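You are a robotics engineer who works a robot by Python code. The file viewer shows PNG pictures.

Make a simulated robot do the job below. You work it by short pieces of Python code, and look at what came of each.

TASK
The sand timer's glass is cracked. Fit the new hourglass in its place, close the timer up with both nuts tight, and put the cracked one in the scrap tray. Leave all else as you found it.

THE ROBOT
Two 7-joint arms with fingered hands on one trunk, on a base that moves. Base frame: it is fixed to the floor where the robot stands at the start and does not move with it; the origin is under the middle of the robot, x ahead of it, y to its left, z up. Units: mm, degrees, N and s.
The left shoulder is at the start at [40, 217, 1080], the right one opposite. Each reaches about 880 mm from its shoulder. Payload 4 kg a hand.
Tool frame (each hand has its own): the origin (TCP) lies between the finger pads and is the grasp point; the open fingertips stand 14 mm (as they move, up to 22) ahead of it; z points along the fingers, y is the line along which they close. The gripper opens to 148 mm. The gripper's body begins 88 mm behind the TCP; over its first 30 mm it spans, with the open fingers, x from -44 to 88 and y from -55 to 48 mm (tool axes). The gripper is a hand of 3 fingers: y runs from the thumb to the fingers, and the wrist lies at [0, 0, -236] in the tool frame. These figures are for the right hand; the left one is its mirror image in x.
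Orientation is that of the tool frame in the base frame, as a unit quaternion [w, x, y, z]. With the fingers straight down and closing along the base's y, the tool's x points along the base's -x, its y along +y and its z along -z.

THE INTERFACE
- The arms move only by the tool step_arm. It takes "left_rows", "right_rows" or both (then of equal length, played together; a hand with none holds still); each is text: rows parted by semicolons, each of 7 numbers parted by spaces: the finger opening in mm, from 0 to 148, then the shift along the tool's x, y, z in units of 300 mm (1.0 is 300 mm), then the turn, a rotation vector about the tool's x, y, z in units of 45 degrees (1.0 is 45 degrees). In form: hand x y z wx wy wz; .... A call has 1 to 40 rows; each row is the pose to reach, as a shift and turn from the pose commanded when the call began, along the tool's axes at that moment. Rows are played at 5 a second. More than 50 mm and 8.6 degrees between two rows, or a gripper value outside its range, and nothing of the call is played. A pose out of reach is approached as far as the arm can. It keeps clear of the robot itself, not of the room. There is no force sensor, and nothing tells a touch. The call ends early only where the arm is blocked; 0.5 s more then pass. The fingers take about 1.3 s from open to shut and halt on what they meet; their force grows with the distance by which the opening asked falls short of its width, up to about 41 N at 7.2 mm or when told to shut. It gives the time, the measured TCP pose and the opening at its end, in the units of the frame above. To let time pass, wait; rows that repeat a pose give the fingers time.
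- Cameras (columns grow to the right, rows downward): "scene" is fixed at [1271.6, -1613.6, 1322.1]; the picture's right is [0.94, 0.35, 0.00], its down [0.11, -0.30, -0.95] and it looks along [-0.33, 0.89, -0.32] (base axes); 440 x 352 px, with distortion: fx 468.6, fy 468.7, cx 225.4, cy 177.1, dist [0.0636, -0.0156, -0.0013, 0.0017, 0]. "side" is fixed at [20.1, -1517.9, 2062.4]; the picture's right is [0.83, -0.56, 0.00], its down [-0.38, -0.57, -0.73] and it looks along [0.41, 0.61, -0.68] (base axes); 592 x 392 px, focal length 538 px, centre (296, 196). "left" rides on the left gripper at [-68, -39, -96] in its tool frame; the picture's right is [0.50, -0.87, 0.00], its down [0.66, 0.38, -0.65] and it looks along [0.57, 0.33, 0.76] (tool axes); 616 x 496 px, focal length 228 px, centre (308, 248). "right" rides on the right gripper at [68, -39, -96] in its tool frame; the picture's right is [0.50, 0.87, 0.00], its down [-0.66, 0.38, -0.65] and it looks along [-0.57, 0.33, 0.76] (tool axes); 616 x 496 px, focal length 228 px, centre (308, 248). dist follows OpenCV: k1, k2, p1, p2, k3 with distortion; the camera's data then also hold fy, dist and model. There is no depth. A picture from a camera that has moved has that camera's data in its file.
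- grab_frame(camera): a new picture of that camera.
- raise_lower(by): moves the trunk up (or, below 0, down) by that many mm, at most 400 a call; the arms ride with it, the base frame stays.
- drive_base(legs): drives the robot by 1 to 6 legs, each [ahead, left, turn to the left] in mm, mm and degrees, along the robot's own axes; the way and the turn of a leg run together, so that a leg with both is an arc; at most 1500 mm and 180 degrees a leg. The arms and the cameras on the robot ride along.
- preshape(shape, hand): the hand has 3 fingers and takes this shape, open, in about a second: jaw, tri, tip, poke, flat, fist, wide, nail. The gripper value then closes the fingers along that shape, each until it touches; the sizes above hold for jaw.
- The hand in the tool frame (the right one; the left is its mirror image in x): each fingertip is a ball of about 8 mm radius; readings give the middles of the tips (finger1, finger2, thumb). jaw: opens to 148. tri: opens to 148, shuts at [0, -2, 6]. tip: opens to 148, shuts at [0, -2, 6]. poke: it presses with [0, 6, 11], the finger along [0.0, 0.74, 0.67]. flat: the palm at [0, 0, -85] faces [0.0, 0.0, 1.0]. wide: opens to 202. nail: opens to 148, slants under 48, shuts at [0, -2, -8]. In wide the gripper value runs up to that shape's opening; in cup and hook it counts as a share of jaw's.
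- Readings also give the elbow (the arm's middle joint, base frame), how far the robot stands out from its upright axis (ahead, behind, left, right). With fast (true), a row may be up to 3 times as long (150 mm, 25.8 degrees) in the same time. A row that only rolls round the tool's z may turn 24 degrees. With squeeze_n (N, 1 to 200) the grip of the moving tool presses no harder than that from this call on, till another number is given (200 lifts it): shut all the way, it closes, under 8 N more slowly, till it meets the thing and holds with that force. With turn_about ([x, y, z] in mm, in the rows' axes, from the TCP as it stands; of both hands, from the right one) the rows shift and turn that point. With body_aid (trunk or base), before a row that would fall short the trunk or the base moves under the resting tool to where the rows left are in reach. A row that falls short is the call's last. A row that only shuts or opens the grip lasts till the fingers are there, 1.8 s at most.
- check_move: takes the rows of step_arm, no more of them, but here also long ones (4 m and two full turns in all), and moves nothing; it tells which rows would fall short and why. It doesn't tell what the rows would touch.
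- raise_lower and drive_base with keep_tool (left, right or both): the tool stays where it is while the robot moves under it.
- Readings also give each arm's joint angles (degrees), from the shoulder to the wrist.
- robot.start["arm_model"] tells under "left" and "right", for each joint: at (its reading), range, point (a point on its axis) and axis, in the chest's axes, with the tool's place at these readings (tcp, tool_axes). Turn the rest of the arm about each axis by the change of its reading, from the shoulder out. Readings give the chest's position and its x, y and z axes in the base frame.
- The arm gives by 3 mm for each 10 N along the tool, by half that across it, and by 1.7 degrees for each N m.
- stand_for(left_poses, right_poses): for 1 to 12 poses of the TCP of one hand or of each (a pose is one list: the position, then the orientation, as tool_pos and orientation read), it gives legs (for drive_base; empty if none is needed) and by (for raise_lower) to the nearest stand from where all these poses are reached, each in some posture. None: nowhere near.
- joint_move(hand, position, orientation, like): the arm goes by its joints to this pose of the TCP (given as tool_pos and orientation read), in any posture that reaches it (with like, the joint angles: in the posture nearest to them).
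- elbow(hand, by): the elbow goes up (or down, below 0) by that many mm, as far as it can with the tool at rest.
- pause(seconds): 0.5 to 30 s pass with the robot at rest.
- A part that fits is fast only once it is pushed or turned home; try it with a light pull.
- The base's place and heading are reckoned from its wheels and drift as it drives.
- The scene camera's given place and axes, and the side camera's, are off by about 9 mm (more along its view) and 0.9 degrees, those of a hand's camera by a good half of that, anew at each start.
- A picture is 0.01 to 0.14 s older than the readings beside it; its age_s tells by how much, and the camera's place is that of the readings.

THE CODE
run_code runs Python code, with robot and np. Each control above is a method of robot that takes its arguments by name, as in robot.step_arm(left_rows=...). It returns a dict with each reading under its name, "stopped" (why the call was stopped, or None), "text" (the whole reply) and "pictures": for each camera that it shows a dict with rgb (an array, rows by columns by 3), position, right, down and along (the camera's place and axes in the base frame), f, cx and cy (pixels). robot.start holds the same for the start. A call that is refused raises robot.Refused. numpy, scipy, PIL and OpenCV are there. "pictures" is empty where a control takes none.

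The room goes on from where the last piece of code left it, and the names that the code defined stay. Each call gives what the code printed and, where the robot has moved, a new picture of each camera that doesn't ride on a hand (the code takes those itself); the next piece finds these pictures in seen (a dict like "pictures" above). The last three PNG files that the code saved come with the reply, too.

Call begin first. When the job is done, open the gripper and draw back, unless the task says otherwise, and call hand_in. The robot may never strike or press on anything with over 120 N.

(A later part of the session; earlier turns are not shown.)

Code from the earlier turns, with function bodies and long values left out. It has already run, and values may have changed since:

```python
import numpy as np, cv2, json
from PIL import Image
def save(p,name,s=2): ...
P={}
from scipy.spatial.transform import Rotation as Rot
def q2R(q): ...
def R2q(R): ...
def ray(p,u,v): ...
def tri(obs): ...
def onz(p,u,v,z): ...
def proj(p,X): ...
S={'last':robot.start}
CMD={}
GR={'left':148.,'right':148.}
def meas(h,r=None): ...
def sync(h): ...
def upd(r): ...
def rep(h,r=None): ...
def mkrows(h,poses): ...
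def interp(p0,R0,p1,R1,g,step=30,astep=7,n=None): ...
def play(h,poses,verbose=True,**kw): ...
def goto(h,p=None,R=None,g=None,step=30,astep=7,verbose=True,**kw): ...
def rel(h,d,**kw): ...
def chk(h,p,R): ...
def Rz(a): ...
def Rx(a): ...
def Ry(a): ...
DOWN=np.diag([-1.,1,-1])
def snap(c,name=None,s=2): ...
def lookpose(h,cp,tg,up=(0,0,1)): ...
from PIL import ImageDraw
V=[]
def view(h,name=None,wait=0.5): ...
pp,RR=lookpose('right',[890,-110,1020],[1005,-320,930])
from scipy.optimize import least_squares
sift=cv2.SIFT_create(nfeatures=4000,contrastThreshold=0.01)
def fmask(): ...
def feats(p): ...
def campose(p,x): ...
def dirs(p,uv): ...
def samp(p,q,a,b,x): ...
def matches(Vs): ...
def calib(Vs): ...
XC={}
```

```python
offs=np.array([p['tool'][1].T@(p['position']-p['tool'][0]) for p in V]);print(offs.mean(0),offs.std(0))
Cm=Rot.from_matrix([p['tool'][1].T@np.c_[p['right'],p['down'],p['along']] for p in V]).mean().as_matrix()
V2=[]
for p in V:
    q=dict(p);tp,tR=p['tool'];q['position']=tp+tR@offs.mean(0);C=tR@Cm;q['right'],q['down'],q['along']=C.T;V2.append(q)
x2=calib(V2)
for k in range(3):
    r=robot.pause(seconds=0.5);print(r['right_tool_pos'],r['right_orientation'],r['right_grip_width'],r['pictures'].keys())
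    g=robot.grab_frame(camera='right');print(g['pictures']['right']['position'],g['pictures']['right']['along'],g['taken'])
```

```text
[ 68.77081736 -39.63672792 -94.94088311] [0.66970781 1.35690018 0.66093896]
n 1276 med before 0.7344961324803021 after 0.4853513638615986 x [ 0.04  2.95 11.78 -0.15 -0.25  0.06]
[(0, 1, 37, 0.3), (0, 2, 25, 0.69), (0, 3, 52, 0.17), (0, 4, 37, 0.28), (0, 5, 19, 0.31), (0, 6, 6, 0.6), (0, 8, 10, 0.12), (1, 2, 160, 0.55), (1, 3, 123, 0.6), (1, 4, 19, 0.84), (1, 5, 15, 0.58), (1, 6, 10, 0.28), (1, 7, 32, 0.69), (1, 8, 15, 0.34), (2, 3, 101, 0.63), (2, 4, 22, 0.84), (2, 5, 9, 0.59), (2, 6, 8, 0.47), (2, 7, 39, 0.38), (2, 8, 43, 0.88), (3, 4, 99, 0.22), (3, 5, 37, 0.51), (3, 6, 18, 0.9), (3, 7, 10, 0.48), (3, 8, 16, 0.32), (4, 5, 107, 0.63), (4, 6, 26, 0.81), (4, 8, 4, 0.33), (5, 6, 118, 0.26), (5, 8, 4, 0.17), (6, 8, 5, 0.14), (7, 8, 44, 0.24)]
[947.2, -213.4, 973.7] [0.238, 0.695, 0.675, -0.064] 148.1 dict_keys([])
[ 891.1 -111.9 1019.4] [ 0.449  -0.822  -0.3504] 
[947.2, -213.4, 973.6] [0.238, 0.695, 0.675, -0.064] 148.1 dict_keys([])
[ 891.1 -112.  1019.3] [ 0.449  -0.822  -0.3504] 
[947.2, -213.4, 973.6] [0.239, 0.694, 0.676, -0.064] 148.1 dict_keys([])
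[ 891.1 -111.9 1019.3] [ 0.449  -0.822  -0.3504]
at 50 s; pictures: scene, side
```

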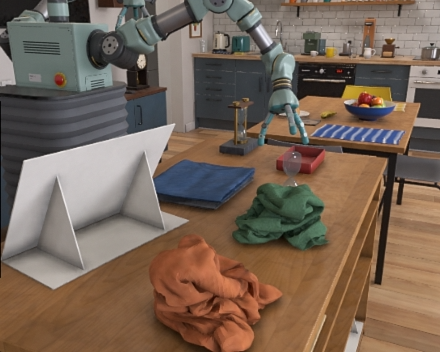

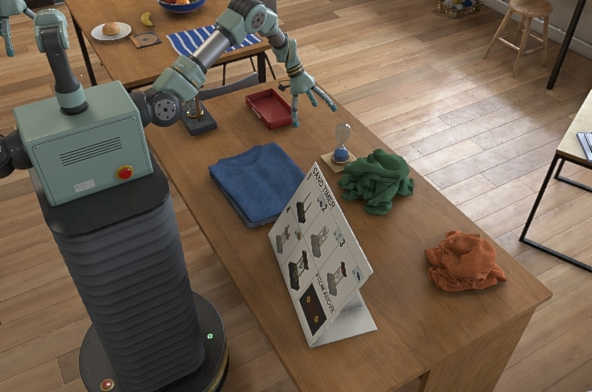

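```python
def nomcam(h):
    s=1 if h=='right' else -1
    a=np.array([-0.5667*s,0.3272,0.7562]);a/=np.linalg.norm(a)
    r_=np.array([0.5,0.8660*s,0]);r_-=a*(r_@a);r_/=np.linalg.norm(r_);d=np.cross(a,r_)
    return np.array([68.*s,-39,-96]),np.c_[r_,d,a]
def camtool(p):
    o,C=nomcam(p['hand']);R=np.c_[p['right'],p['down'],p['along']]@C.T
    U,_,W=np.linalg.svd(R);R=U@W
    return p['position']-R@o,R
cm=[[800,-150,1150],[900,-300,1060],[930,-300,1040],[970,-310,1030],[990,-340,1030],[990,-330,1050],[980,-330,1050]]
for p,c in zip(V,cm): print((camtool(p)[0]-c).round(1),(p['tool'][0]-c).round(1),Rot.from_matrix(camtool(p)[1]).as_euler('xyz',degrees=True).round(2))
def fix(p):
    o,C=campose(p,XC[p['hand']]);q=dict(p);q['position']=o;q['right'],q['down'],q['along']=C.T;return q
def F(n): return fix(P[n])
def T2(*obs): return tri([(F(n),u/2,v/2) for n,u,v in obs])
c1=T2(('a1',390,174),('a2',660,310),('a3',683,242),('a4',711,350),('a5',536,322),('a6',665,110),('a7',560,175))
c2=T2(('a1',291,239),('a2',621,432),('a3',708,392),('a4',562,374),('a5',485,137),('a6',719,276),('a7',726,279))
c3=T2(('a2',497,404),('a4',515,206),('a5',675,91))
c4=T2(('a2',510,271),('a3',523,290),('a4',704,165),('a5',689,297),('a6',465,208),('a7',482,318))
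print(c1,c2,c3,c4); print((c1[0]+c2[0]+c3[0]+c4[0])/4)
print('neck',T2(('a6',603,361),('a7',597,404),('a5',592,255),('a4',625,328)))
```

```text
[-0.1 -2.4 -0.6] [ 1.8 -2.5  1.2] [ 179.91    0.18 -150.12]
[ 1.  -2.8 -1.2] [ 2.  -1.   1.3] [179.9   -0.22 159.83]
[ 0.8 -3.1 -0.9] [ 2.6 -1.  -0.3] [ 1.8000e+02 -1.4000e-01  1.3005e+02]
[ 0.8 -2.5 -1.3] [ 2.  -2.  -0.1] [1.7964e+02 1.5000e-01 1.7978e+02]
[ 1.3 -2.1 -0.8] [ 2.  -1.7 -0.1] [ 1.7992e+02 -1.5000e-01 -1.3490e+02]
[ 0.6 -1.9 -0.7] [ 1.5 -1.4  0.7] [-1.7968e+02 -1.0000e-01 -9.0030e+01]
[ 0.3 -2.5 -0.9] [ 0.2 -1.4  0.4] [-179.9     0.27  -44.95]
(array([ 942.7, -262.2,  803.2]), [0.5, 1.4, 0.8, 0.4, 2.1, 0.3, 0.6]) (array([1051.1, -271.4,  804.3]), [1.3, 0.8, 1.1, 0.7, 0.5, 0.8, 0.3]) (array([1043.2, -380.2,  802. ]), [0.9, 1.1, 0.1]) (array([ 933.7, -371.5,  806. ]), [1.0, 0.3, 0.2, 0.5, 0.9, 0.6])
[ 992.675 -321.325  803.875]
neck (array([ 992.6, -321.5,  879.8]), [0.6, 0.5, 0.3, 0.2])
at 50 s; pictures: none, as the robot has not moved
```

```python
def circ(c,r,n=48): return [np.array(c,float)+r*np.array([np.cos(t),np.sin(t),0]) for t in np.linspace(0,2*np.pi,n+1)]
def overlay(p,curves,box=None,s=5,col=(255,0,0),flip=False):
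    if box is None:
        uv=np.array([proj(p,X) for c in curves for X in c]);box=(int(uv[:,0].min()-20),int(uv[:,1].min()-20),int(uv[:,0].max()+20),int(uv[:,1].max()+20))
    im=Image.fromarray(p['rgb']).crop(box);im=im.resize((im.width*s,im.height*s),Image.BICUBIC);d=ImageDraw.Draw(im)
    for c in curves:
        pts=[tuple((proj(p,X)-np.array(box[:2]))*s) for X in c]
        for x,y in pts: d.ellipse([x-1,y-1,x+1,y+1],fill=col)
    return im
def hcat(ims,name):
    W=sum(i.width for i in ims);H=max(i.height for i in ims);o=Image.new('RGB',(W,H));x=0
    for i in ims:o.paste(i,(x,0));x+=i.width
    o.save(name)
cs=[circ([992.6,-321.4,z],r) for z,r in [(804,25),(956,22),(950,25),(920,25),(880,3)]]
hcat([overlay(F(n),cs) for n in ['a6','a7','a3']],'ov.png')
```

```text
at 50 s; pictures: ov.png
```

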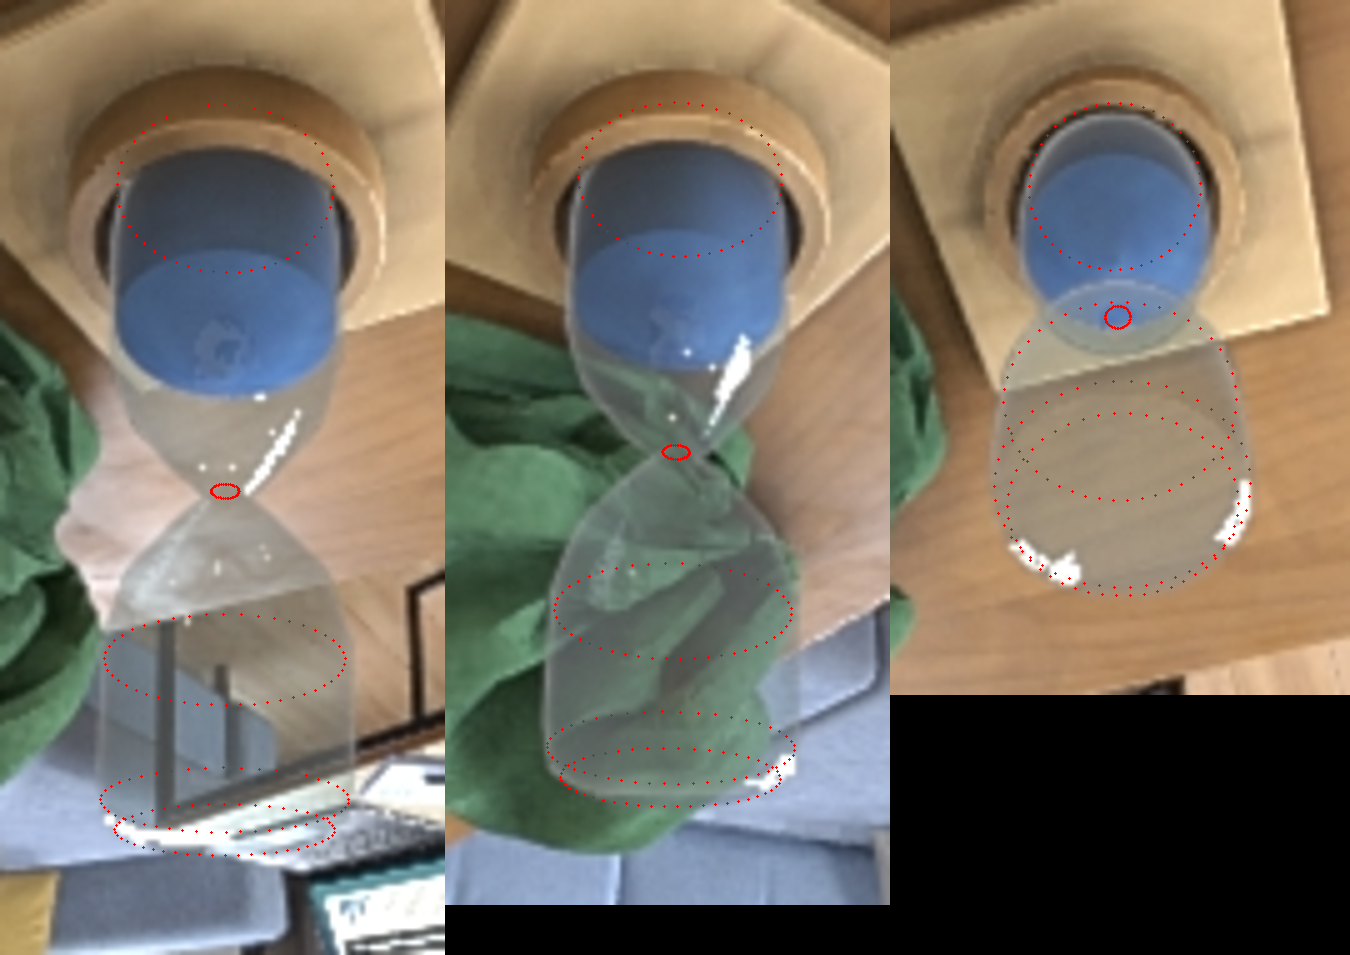

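```python
goto('right',[850,-130,1130],Rz(45)@DOWN)
r=upd(robot.drive_base(legs=[[150,-25,0]])); sync('left');sync('right'); print(r['text'])
p=view('right','b0')
```

```text
right t 54.4 pos [ 851.7 -131.8 1129.6] q [0.001, -0.382, 0.924, 0.0] grip 148.1  err [ 1.7 -1.8 -0.4] rot 0.1 J [32.1, 127.2, -48.9, 91.5, 149.8, -95.6, -44.8] stopped: None
t: 56.8
left_tool_pos: [180.1, 395.3, 1269.5]
left_orientation: [0.0, -0.691, 0.723, 0.001]
left_grip_width: 147.9
left_shape: jaw
left_fingertips: [[-71.4, 40.6, 6.2], [70.7, 40.9, 6.4], [0.2, -82.3, 5.7]]
left_joint angles: [125.8, 7.9, -102.6, 57.5, -102.9, 129.4, -87.1]
left_elbow: [-16.8, 210.0, 1431.0]
right_tool_pos: [882.4, 16.1, 1132.0]
right_orientation: [0.001, -0.381, 0.925, 0.0]
right_grip_width: 148.1
right_shape: jaw
right_fingertips: [[71.2, 40.5, 5.9], [-70.3, 41.8, 5.5], [-0.5, -82.5, 6.1]]
right_joint angles: [32.1, 127.3, -49.0, 91.6, 149.8, -95.6, -44.8]
right_elbow: [721.5, -216.0, 1402.5]
trunk travel left (down, up): [-390.0, 115.0]
robot x, y, heading: [204.5, -141.7, 87.4]
stands out: [630.0, 276.0, 311.0, 742.0]
chest position: [207.8, -139.6, 1217.9]
chest axes: [[0.0458, 0.9989, -0.0022], [-0.9989, 0.0458, 0.0019], [0.002, 0.0021, 1.0]]
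at 57 s; pictures: scene, side, b0.png
```

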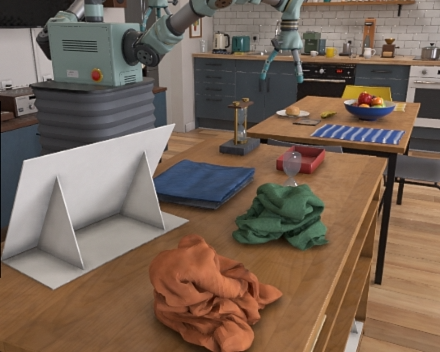

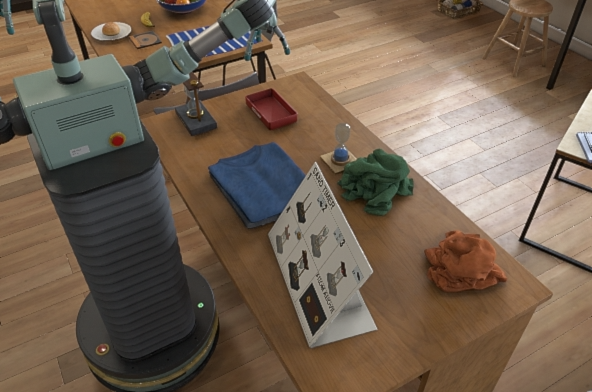

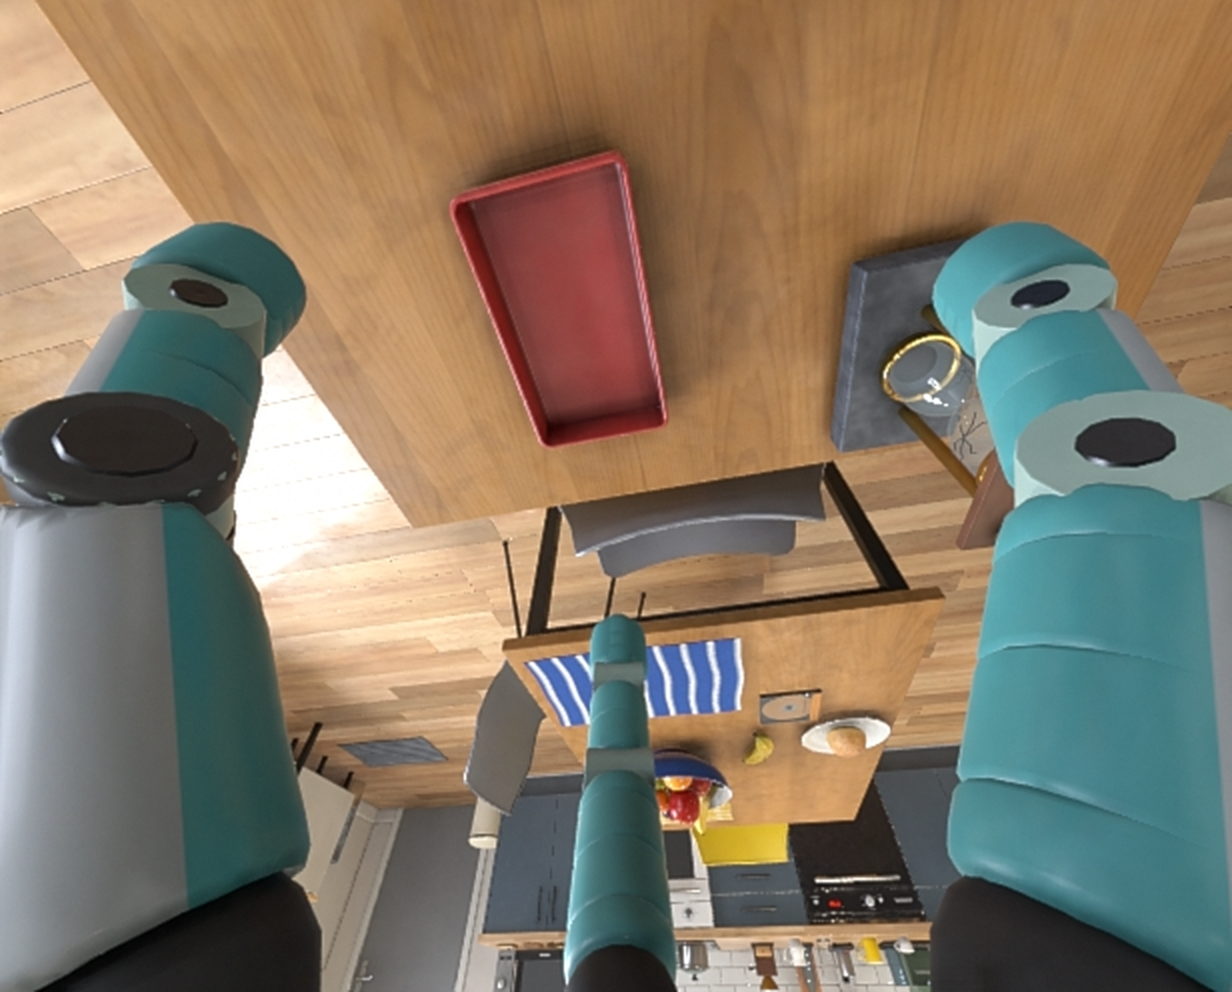

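```python
goto('right',[820,20,1170])
r=upd(robot.joint_move(hand='right',position=[760,20,1170],orientation=R2q(Rz(87)@DOWN),like=[30,130,-35,105,-88,108,30])); sync('right'); rep('right'); print(r['text'][:200], r['right_elbow'])
for sh in ['tri','tip','nail']:
    r=upd(robot.preshape(shape=sh,hand='right')); print(sh,r['right_fingertips'],r['right_grip_width'])
    for g in [80,52,40,28,15]:
        r=goto('right',g=g,verbose=False); print('  ',g,r['right_grip_width'],r['right_fingertips'])
        if g==28: view('right','sh_'+sh,wait=0)
```

```text
right t 58.5 pos [ 820.9   20.8 1169.7] q [0.001, -0.381, 0.925, 0.0] grip 148.1  err [ 0.9  0.8 -0.3] rot 0.0 J [31.8, 134.3, -43.6, 102.6, 154.3, -96.1, -36.9] stopped: None
right t 66.9 pos [ 758.2   20.6 1170.4] q [0.0, -0.688, 0.726, 0.002] grip 148.1  err [0. 0. 0.] rot 0.0 J [42.0, 131.0, -38.2, 114.7, -92.3, 105.8, 53.9] stopped: None
t: 66.9
left_tool_pos: [182.5, 396.2, 1269.2]
left_orientation: [-0.001, -0.691, 0.723, 0.001]
left_grip_width: 147.9
left_shape: jaw
left_fingertips: [[-71.4, 40.6, 6.2], [70.7, 40.9, 6.4], [0.2, -82 [703.2, -259.1, 1406.7]
tri [[71.2, 40.5, 5.9], [-70.3, 41.8, 5.5], [-0.5, -82.5, 6.1]] 148.1
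   80 79.8 [[41.0, 24.0, 5.5], [-41.5, 23.6, 6.3], [-0.2, -48.0, 5.6]]
   52 51.4 [[29.3, 17.0, 5.7], [-28.7, 17.0, 6.1], [-0.1, -33.8, 5.9]]
   40 38.5 [[23.9, 13.5, 5.8], [-23.8, 13.8, 6.7], [-0.4, -27.6, 6.6]]
   28 27.0 [[17.3, 10.9, 5.5], [-18.7, 11.5, 5.7], [-0.8, -22.0, 6.3]]
   15 15.2 [[9.5, 5.2, 4.3], [-9.4, 5.1, 3.6], [0.3, -13.8, 4.5]]
tip [[70.2, 41.3, 7.3], [-69.7, 39.8, 7.7], [-0.2, -80.7, 6.5]] 139.2
   80 79.6 [[40.6, 24.0, 6.1], [-40.9, 24.0, 5.6], [0.5, -48.1, 5.8]]
   52 51.4 [[28.7, 17.6, 6.0], [-29.1, 16.9, 5.7], [-0.1, -34.2, 5.9]]
   40 39.5 [[22.2, 13.7, 6.3], [-23.0, 14.2, 5.7], [0.5, -27.8, 5.8]]
   28 27.1 [[15.8, 9.0, 4.7], [-15.8, 9.2, 5.0], [0.0, -19.3, 5.2]]
   15 16.2 [[12.1, 7.8, 6.1], [-12.8, 7.2, 5.0], [1.0, -15.1, 5.4]]
nail [[69.9, 41.1, 6.4], [-69.5, 40.1, 7.4], [0.3, -81.7, 6.2]] 138.7
   80 71.2 [[34.1, 19.8, 4.5], [-33.7, 20.0, 4.9], [0.3, -44.1, 4.5]]
   52 51.1 [[28.3, 16.1, -5.9], [-27.7, 16.1, -5.8], [1.0, -34.4, -4.9]]
   40 40.2 [[25.6, 13.8, -8.7], [-25.1, 13.2, -8.2], [0.5, -28.2, -7.9]]
   28 23.3 [[12.7, 6.7, -12.3], [-12.1, 7.2, -11.6], [0.3, -17.8, -10.2]]
   15 11.5 [[7.9, 4.9, -11.1], [-9.0, 5.1, -11.6], [0.0, -12.6, -10.2]]
at 90 s; pictures: scene, side, sh_tri.png, sh_tip.png, sh_nail.png
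```

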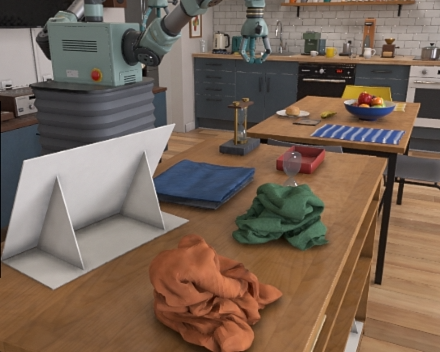

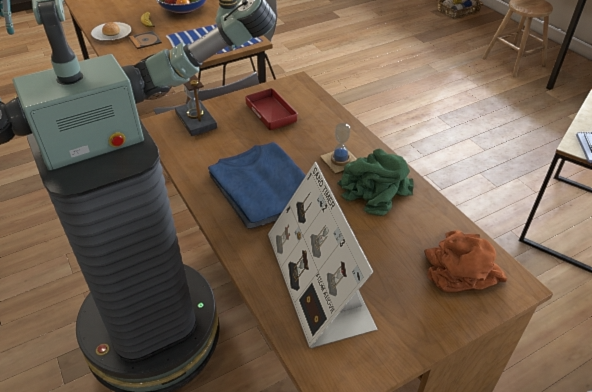

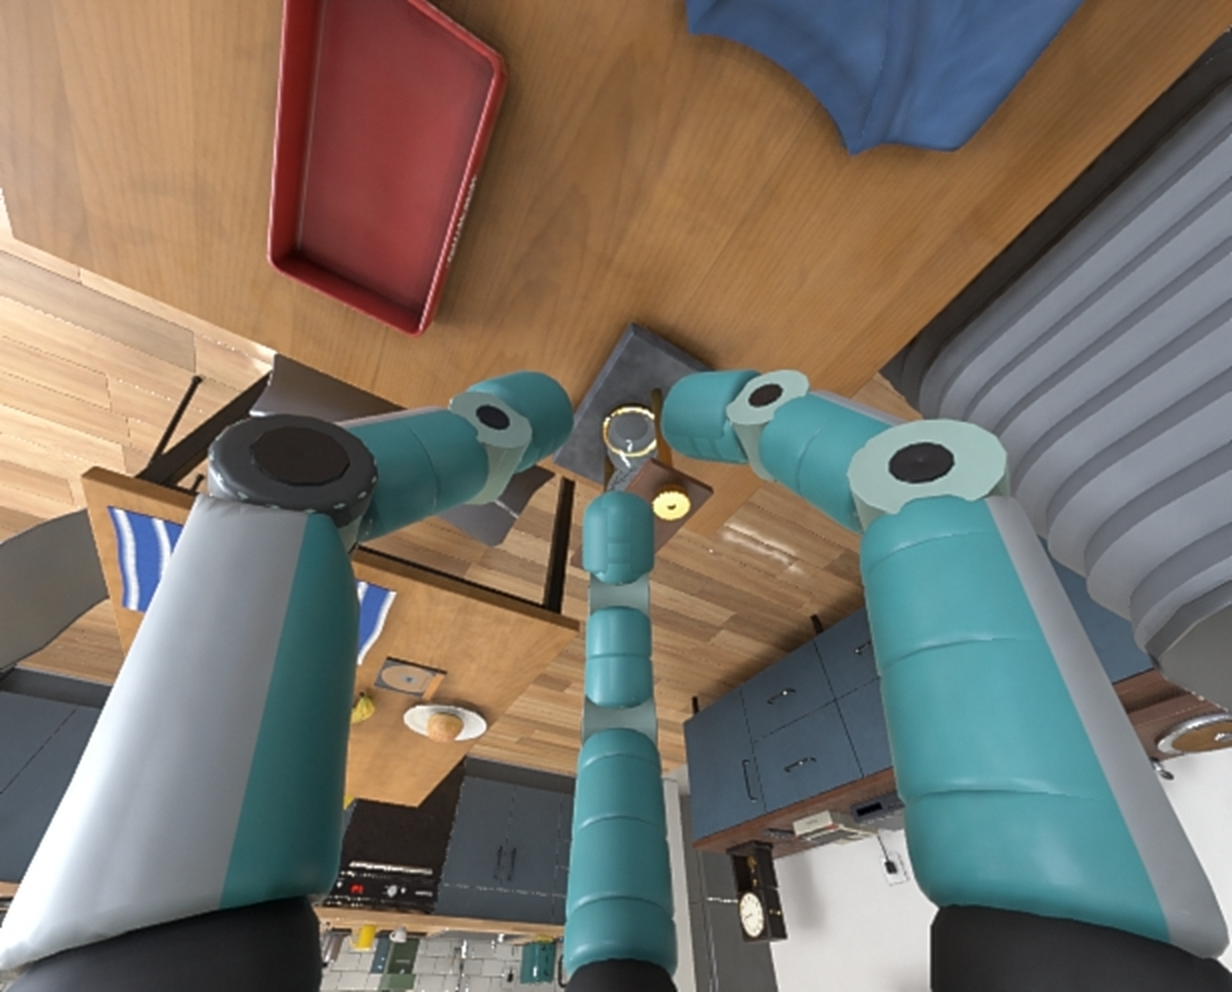

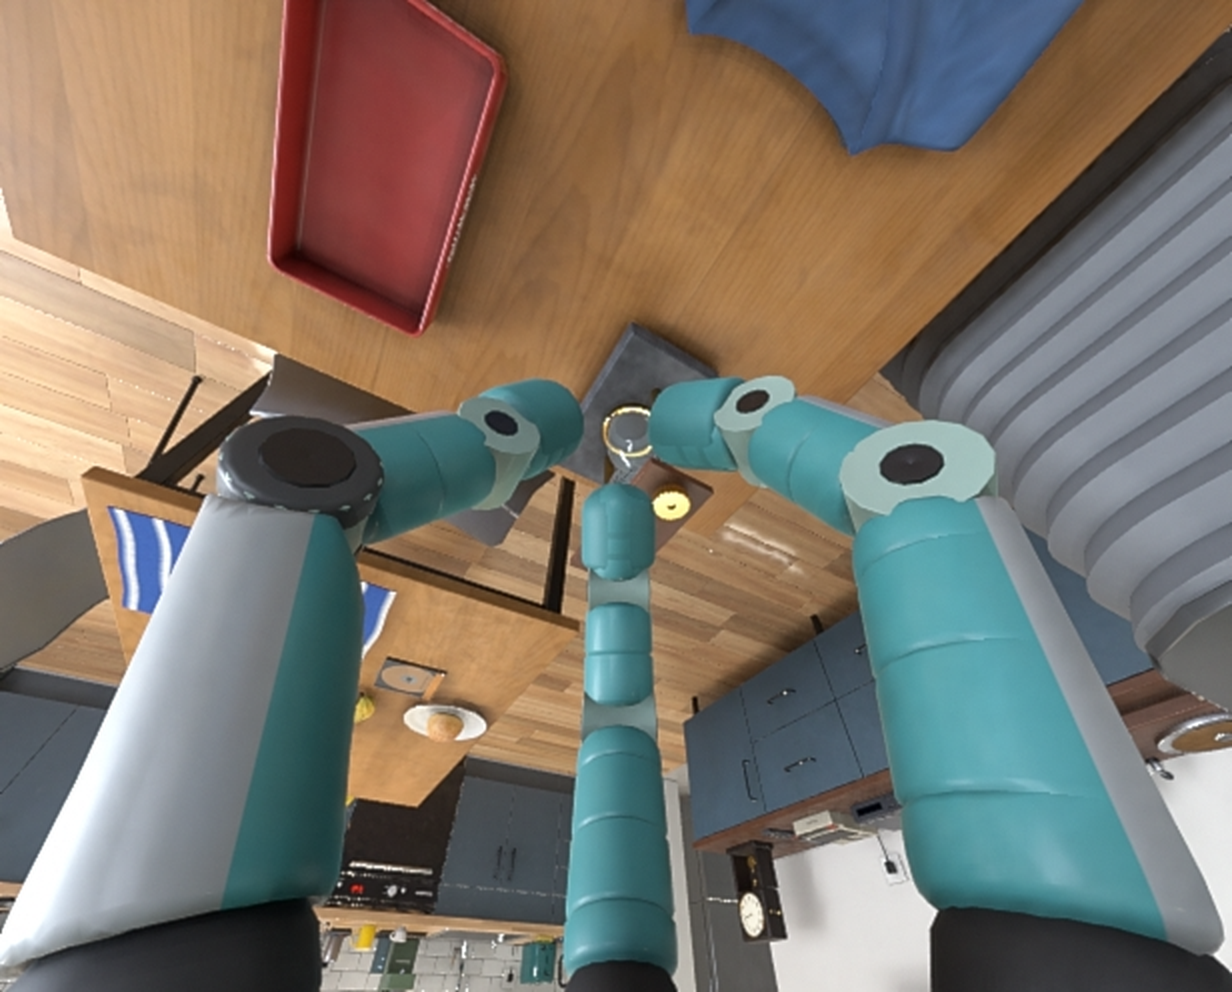

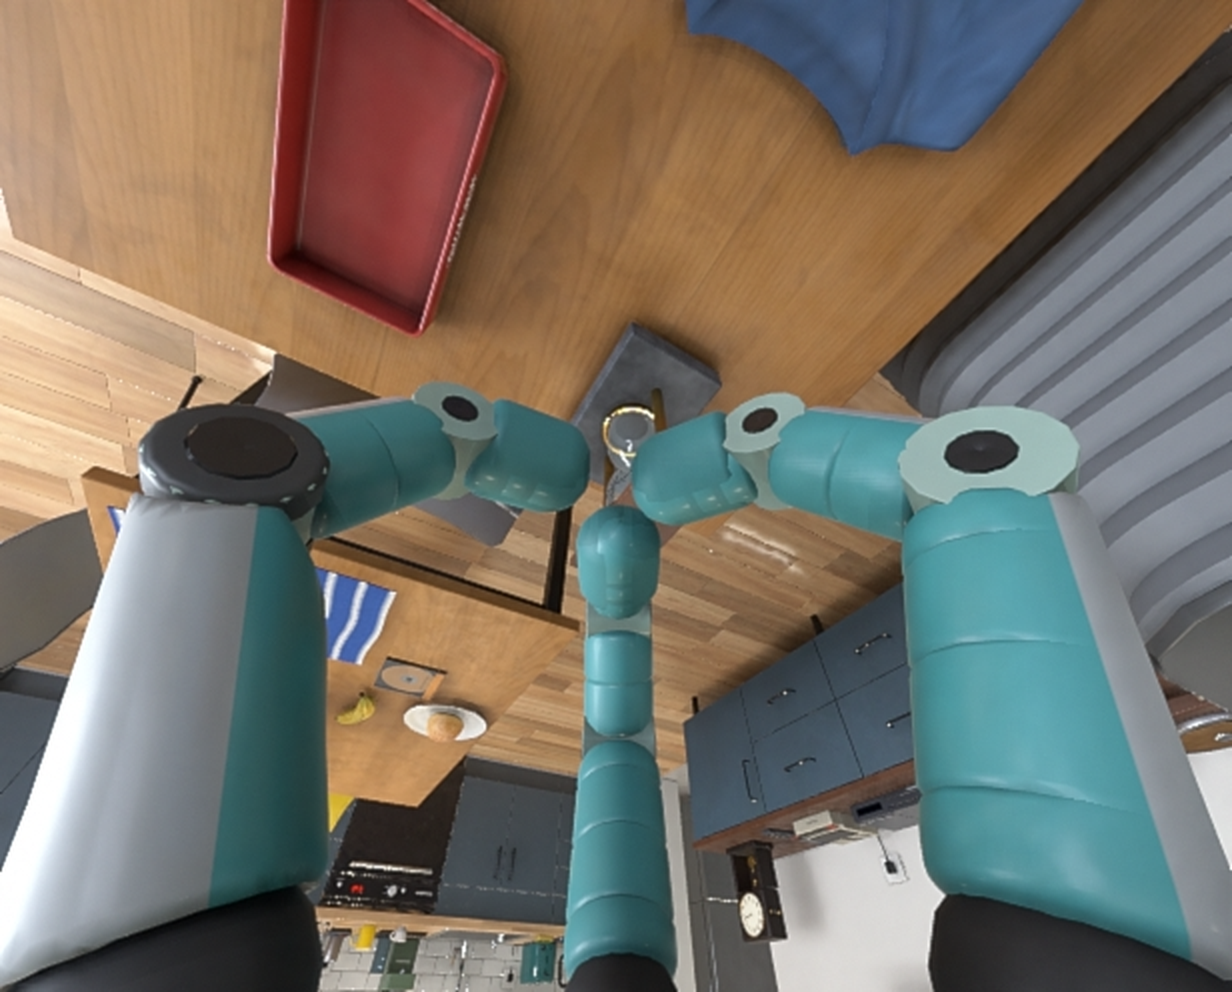

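```python
r=upd(robot.preshape(shape='tri',hand='right'));GR['right']=148.
n0=len(V)
goto('right',[660,150,1060],Rz(87)@DOWN); view('right','t1')
goto('right',[660,180,1050],Rz(150)@DOWN); view('right','t2')
goto('right',[660,180,1050],Rz(30)@DOWN); view('right','t3')
print(S['last']['text'])
```

```text
right t 93.1 pos [ 661.7  148.5 1059.7] q [0.0, -0.688, 0.725, -0.003] grip 147.5  err [ 1.7 -1.5 -0.3] rot 0.3 J [5.3, 104.7, -1.4, 125.3, -107.9, 102.7, 92.3] stopped: None
right t 96.2 pos [ 660.8  179.5 1048.6] q [0.003, 0.967, -0.257, 0.001] grip 147.5  err [ 0.8 -0.5 -1.4] rot 0.4 J [-9.4, 110.7, 6.2, 120.7, -101.4, 91.7, 31.5] stopped: None
right t 101.0 pos [ 661.4  180.5 1048.6] q [0.0, -0.262, 0.965, -0.002] grip 147.5  err [ 1.4  0.5 -1.4] rot 0.4 J [-13.0, 105.1, 14.1, 120.8, -108.0, 100.0, 149.9] stopped: None
t: 101.5
left_tool_pos: [182.5, 397.6, 1269.3]
left_orientation: [-0.001, -0.691, 0.723, 0.001]
left_grip_width: 147.9
left_shape: jaw
left_fingertips: [[-71.4, 40.6, 6.2], [70.7, 40.9, 6.4], [0.2, -82.3, 5.7]]
left_joint angles: [125.7, 7.9, -102.5, 57.8, -102.9, 129.3, -86.6]
left_elbow: [-18.8, 209.8, 1429.7]
right_tool_pos: [661.1, 180.6, 1048.5]
right_orientation: [0.001, -0.262, 0.965, -0.003]
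right_grip_width: 147.5
right_shape: tri
right_fingertips: [[70.7, 40.9, 5.8], [-71.2, 40.7, 5.9], [-0.4, -81.7, 6.4]]
right_joint angles: [-13.1, 105.2, 14.1, 120.9, -107.9, 100.0, 149.9]
right_elbow: [773.9, -75.4, 1312.4]
trunk travel left (down, up): [-390.0, 115.0]
robot x, y, heading: [204.4, -141.7, 87.4]
stands out: [632.0, 276.0, 311.0, 646.0]
chest position: [207.7, -136.1, 1220.7]
chest axes: [[0.0458, 0.9989, -0.0038], [-0.9989, 0.0458, 0.0019], [0.0021, 0.0037, 1.0]]
at 102 s; pictures: scene, side, t1.png, t2.png, t3.png
```

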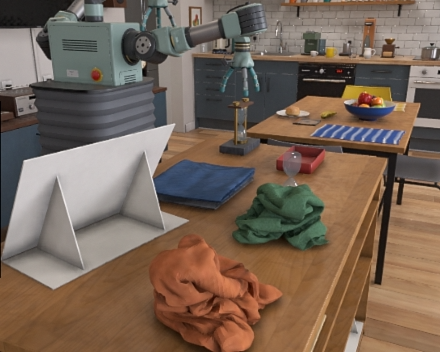

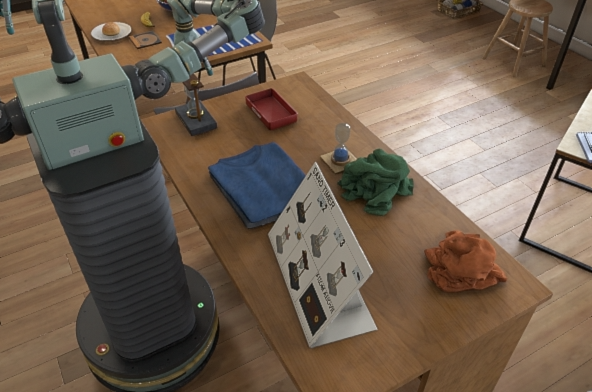

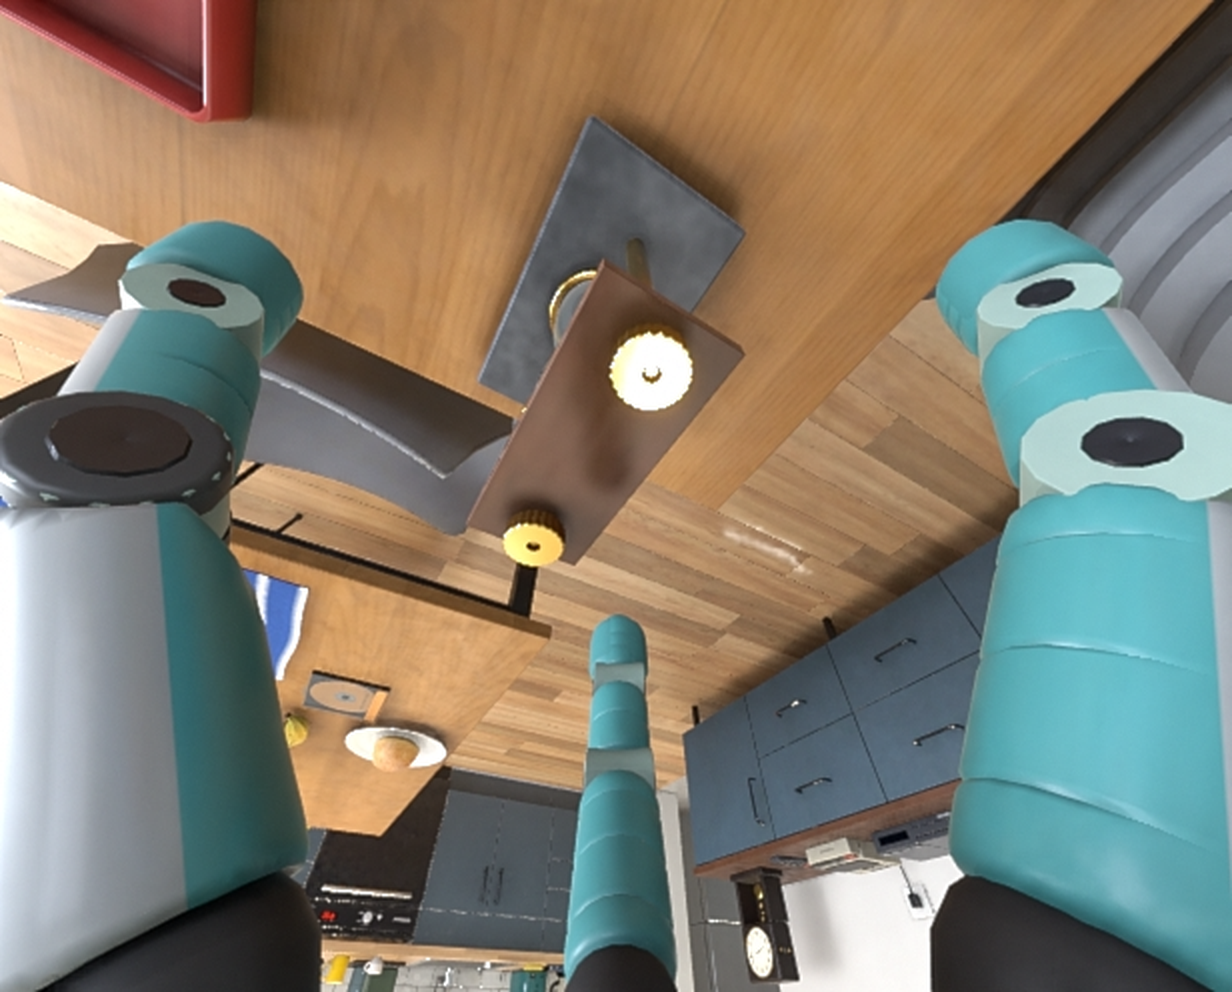

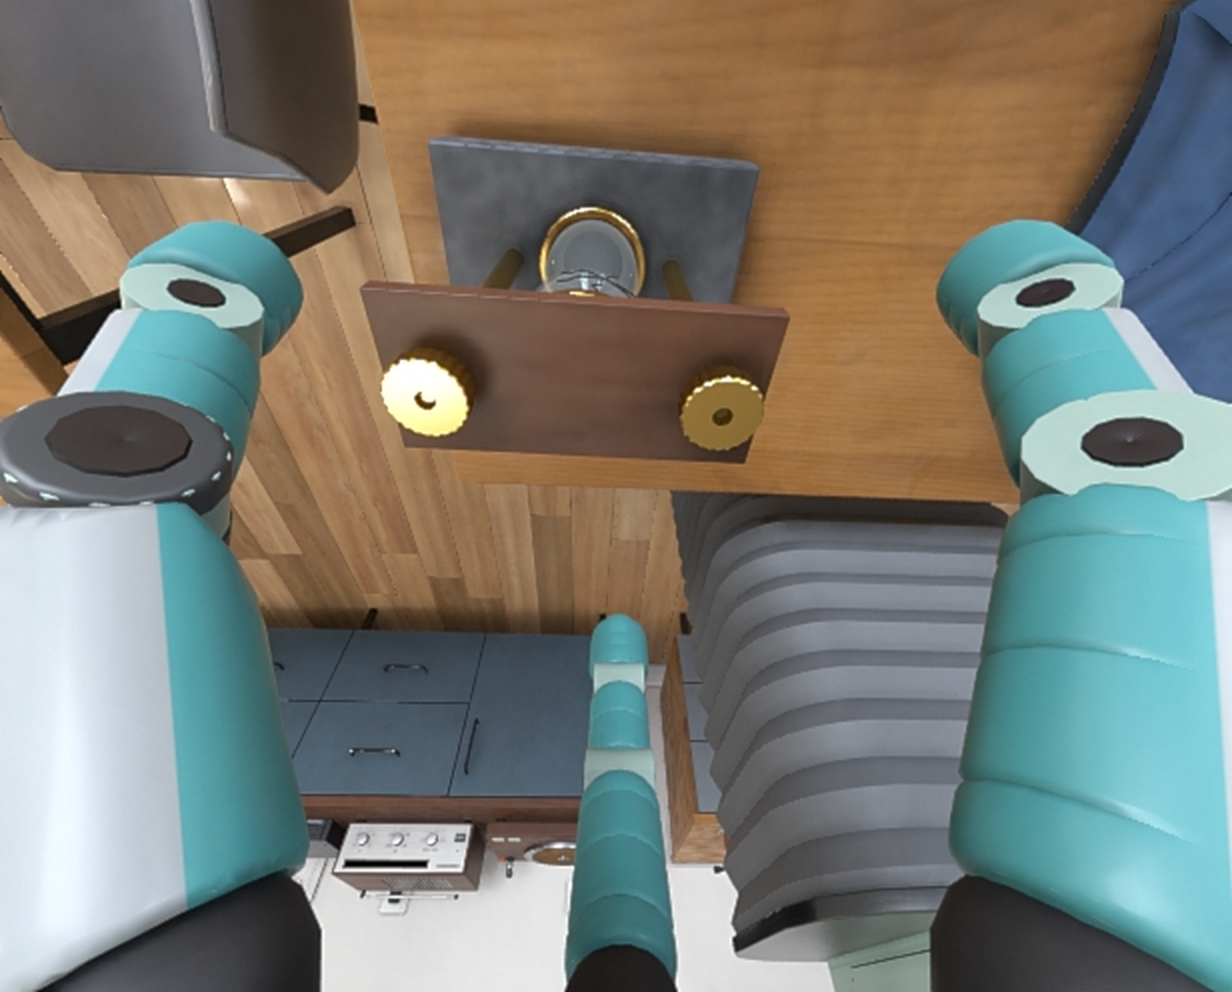

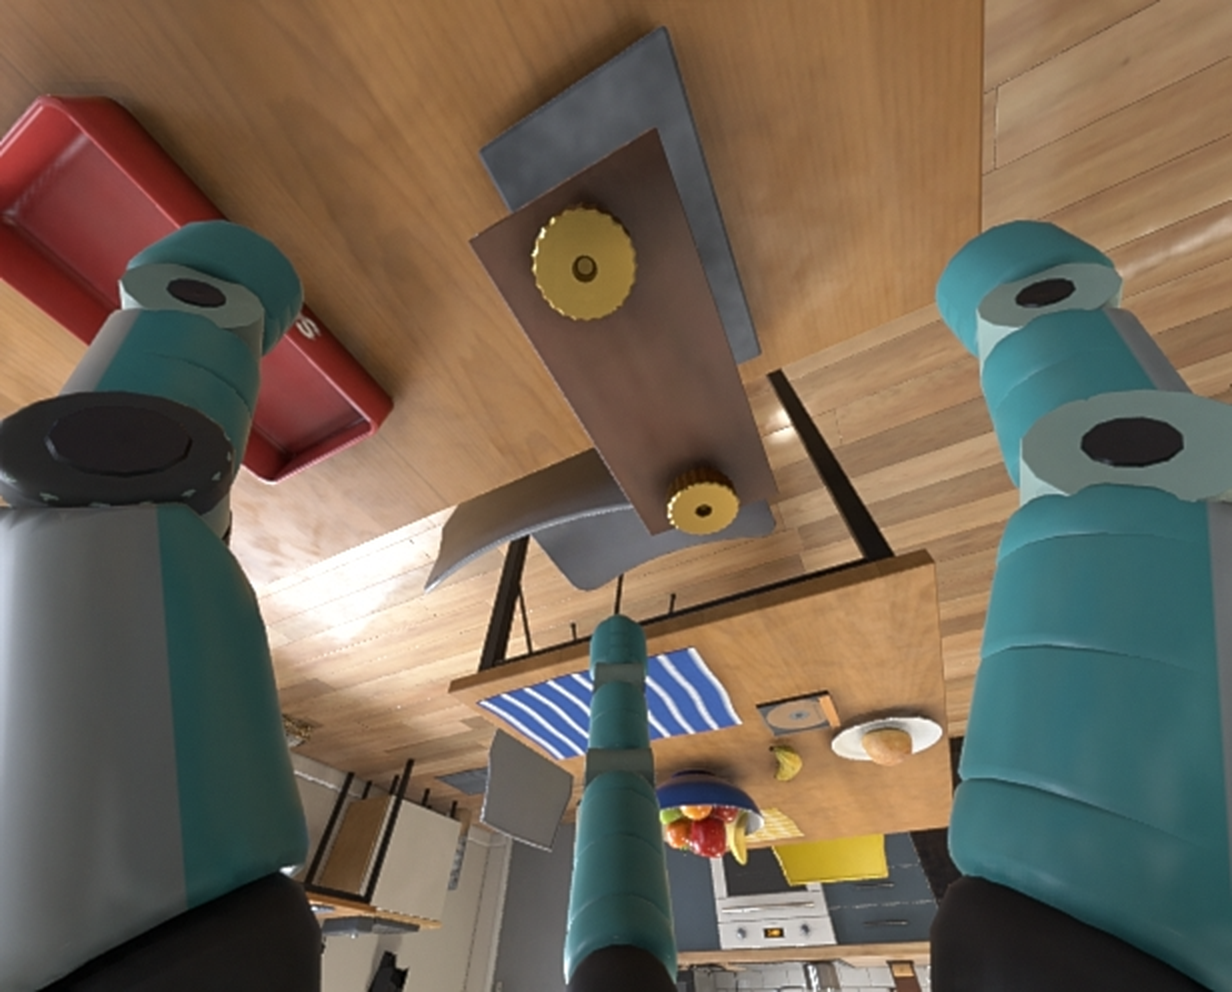

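```python
def turn(h,ang,dz=0,g=None,astep=20,**kw):
    p0,R0=CMD[h];n=max(1,int(np.ceil(abs(ang)/astep)));g=GR[h] if g is None else g
    return play(h,[(g,p0+np.array([0,0,dz*i/n]),Rz(ang*i/n)@R0) for i in range(1,n+1)],**kw)
turn('right',180); view('right','t4')
turn('right',60); view('right')
turn('right',60); view('right','t5')
turn('right',-180)
pp,RR=lookpose('right',[880,165,990],[660,180,985]); print(pp,RR.round(2)); rr=chk('right',pp,RR)
```

```text
right t 103.9 pos [ 661.2  180.6 1049. ] q [0.002, 0.966, 0.258, 0.001] grip 147.5  err [ 1.2  0.6 -1. ] rot 0.3 J [-9.0, 113.6, 3.1, 120.9, -98.4, 86.8, -27.1] stopped: None
right t 105.7 pos [ 661.4  180.1 1048.8] q [0.002, 0.707, 0.707, 0.0] grip 147.5  err [ 1.4  0.1 -1.2] rot 0.2 J [-8.8, 115.2, 1.1, 121.0, -96.5, 83.8, -86.5] stopped: None
right t 107.4 pos [ 660.7  178.6 1049. ] q [0.002, 0.257, 0.966, -0.001] grip 147.5  err [ 0.7 -1.4 -1. ] rot 0.3 J [-8.6, 116.6, -0.2, 121.1, -95.0, 81.7, -146.5] stopped: None
right t 110.2 pos [ 662.3  178.9 1049.7] q [0.003, 0.966, -0.26, 0.001] grip 147.5  err [ 2.3 -1.1 -0.3] rot 0.4 J [-9.6, 111.4, 5.5, 120.7, -100.6, 90.3, 32.3] stopped: None
[755.54561407 172.79851851 983.83486153] [[ 0.54 -0.39 -0.74]
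 [-0.54 -0.84  0.05]
 [-0.64  0.37 -0.67]]
every row is in reach
right fingertips at the last pose, as now bent (base frame): [[776.0, 99.0, 949.0], [698.0, 176.0, 1040.0], [785.0, 241.0, 948.0]]
at 110 s; pictures: scene, side, t4.png, t5.png
```

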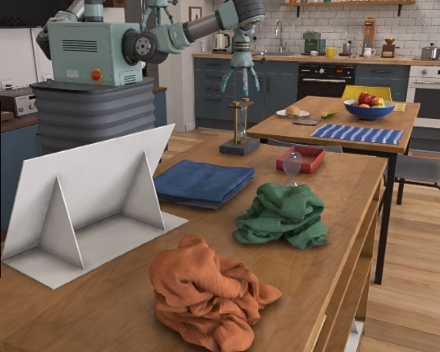

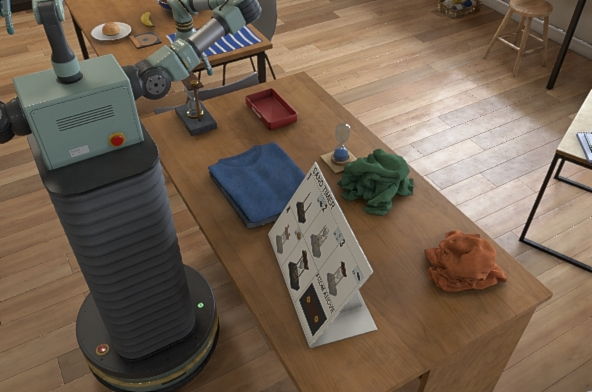

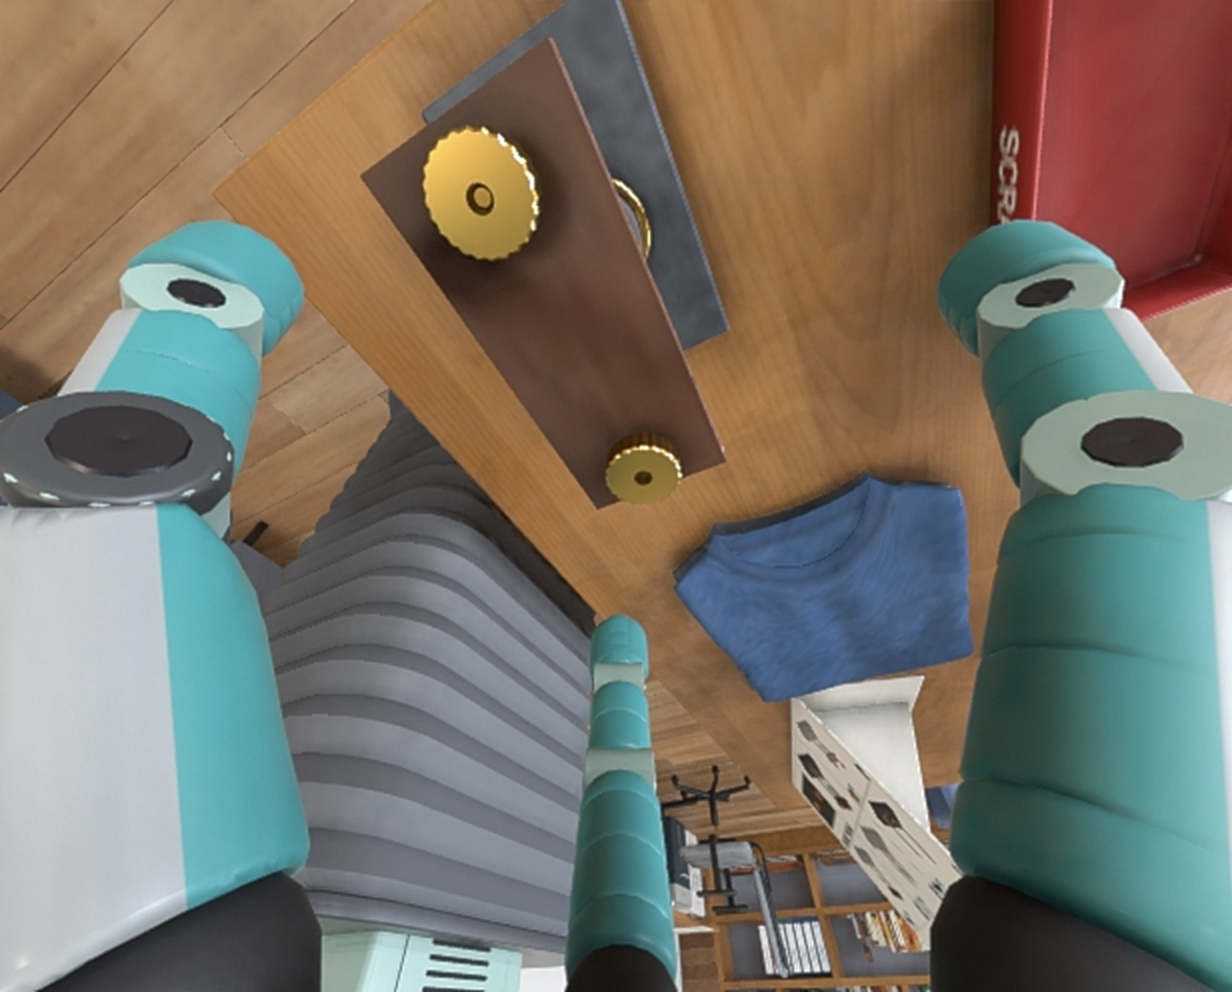

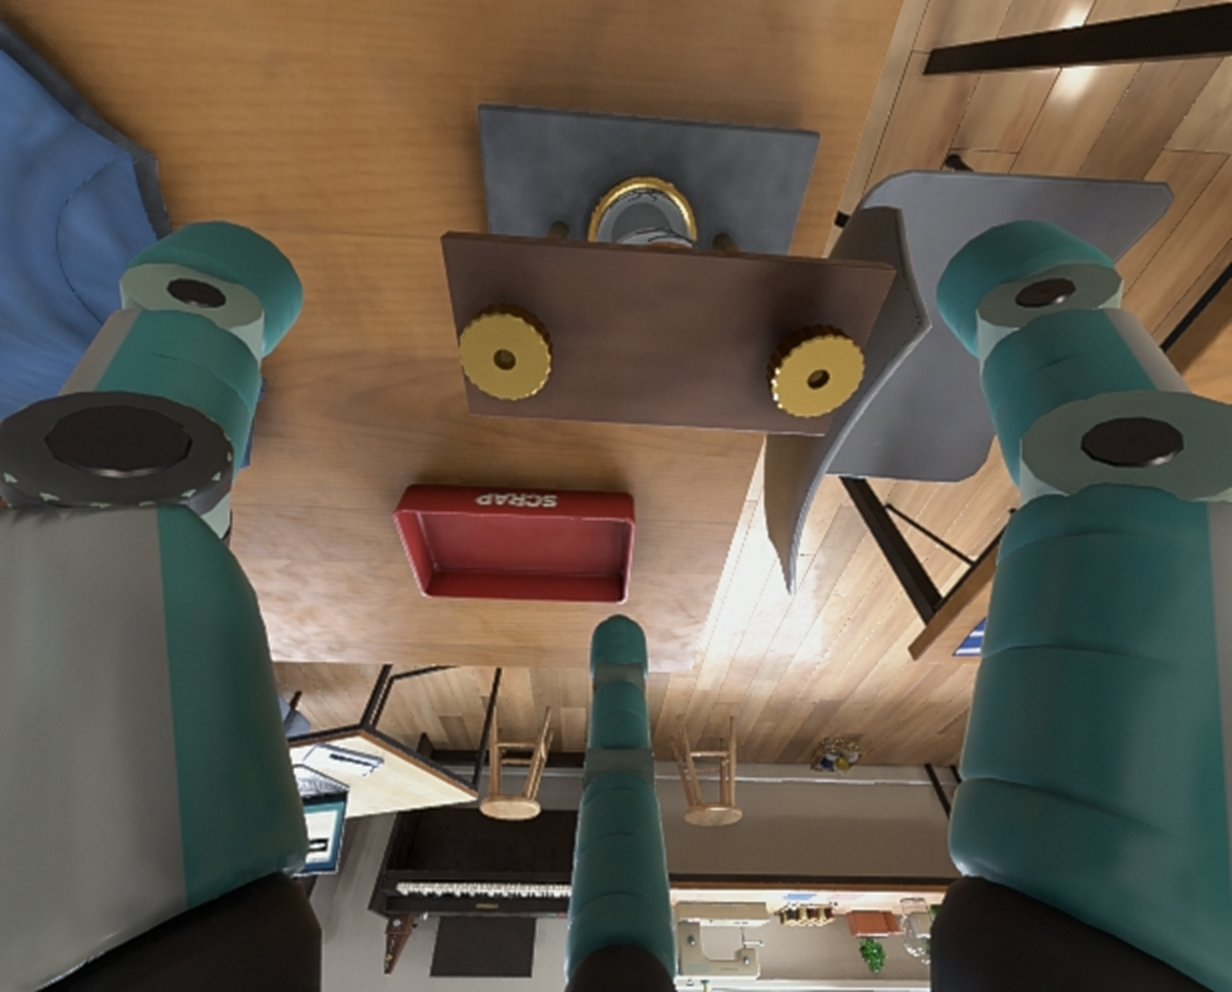

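```python
OB={
'A':[('t1',652,373),('t2',723,416.5),('t3',585,268),('t4',643,478),('t5',505,359)],
'B':[('t1',533,546),('t2',426,399),('t3',704,511),('t4',480,199),('t5',819,378)],
'p1':[('t1',602,265),('t2',789,317),('t3',470,241),('t4',722,463),('t5',470,413)],
'p2':[('t1',745,355),('t2',746,462),('t3',656,128),('t4',598,509),('t5',442,237)],
'p3':[('t1',573,565),('t2',406,448),('t4',361,175),('t5',895,269)],
'p4':[('t1',467,528),('t2',361,289),('t3',654,535),('t4',550,38)],
'b1':[('t1',591,119),('t2',758,170),('t3',481,152),('t4',727,331)],
'b2':[('t1',744,236),('t3',664,28),('t5',479,107)],
'b3':[('t3',760,355),('t4',423,115),('t5',819,135)],
'b4':[('t1',478,381),('t2',429,144)]}
for k,o in OB.items(): print(k,T2(*o))
x=calib(V[n0:]) 
```

```text
A (array([ 650.6,  143.6, 1004.5]), [0.4, 0.5, 0.3, 0.5, 0.4])
B (array([ 656.3,  241.3, 1004.7]), [0.4, 0.9, 0.6, 0.5, 0.6])
p1 (array([678.2, 124.3, 990.5]), [1.0, 1.1, 0.6, 1.5, 0.6])
p2 (array([620.7, 127.4, 990.1]), [0.9, 1.0, 0.2, 0.4, 0.5])
p3 (array([628.2, 260.7, 990.2]), [0.7, 0.1, 0.2, 0.6])
p4 (array([686. , 257.2, 991.5]), [1.2, 1.1, 0.7, 0.6])
b1 (array([701.8, 100.1, 829.5]), [0.8, 1.0, 0.7, 0.6])
b2 (array([594.5, 106.7, 831.4]), [1.0, 1.2, 0.6])
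b3 (array([604.8, 284.5, 828.9]), [0.6, 0.3, 0.7])
b4 (array([712.4, 279.4, 827.3]), [0.2, 0.2])
n 221 med before 0.6695986064019284 after 0.3861108883789413 x [-0.6  12.37  0.34 -0.23 -0.18  0.07]
[(0, 1, 29, 0.6), (0, 2, 52, 0.24), (0, 3, 5, 0.51), (0, 4, 4, 0.75), (0, 5, 4, 1.73), (1, 3, 11, 0.31), (1, 5, 5, 0.74), (2, 4, 9, 0.31), (2, 5, 20, 0.23), (3, 4, 37, 0.42), (3, 5, 4, 0.1), (4, 5, 35, 0.5)]
at 110 s; pictures: none, as the robot has not moved
```

```python
goto('right',[800,170,1060])
pp,RR=lookpose('right',[900,178,985],[655,192,980]); goto('right',pp,RR); view('right','t6')
```

```text
right t 111.6 pos [ 801.3  170.7 1059.5] q [0.003, 0.966, -0.258, 0.0] grip 147.5  err [ 1.3  0.7 -0.5] rot 0.4 J [4.8, 110.3, -13.9, 97.6, -99.4, 95.0, 1.1] stopped: None
right t 114.4 pos [777.3 184.3 977.8] q [0.097, 0.875, -0.262, -0.395] grip 147.5  err [ 1.8 -0.1 -1.3] rot 0.2 J [-59.2, 106.2, 17.3, 53.5, -54.7, 114.8, -50.3] stopped: None
at 115 s; pictures: scene, side, t6.png
```

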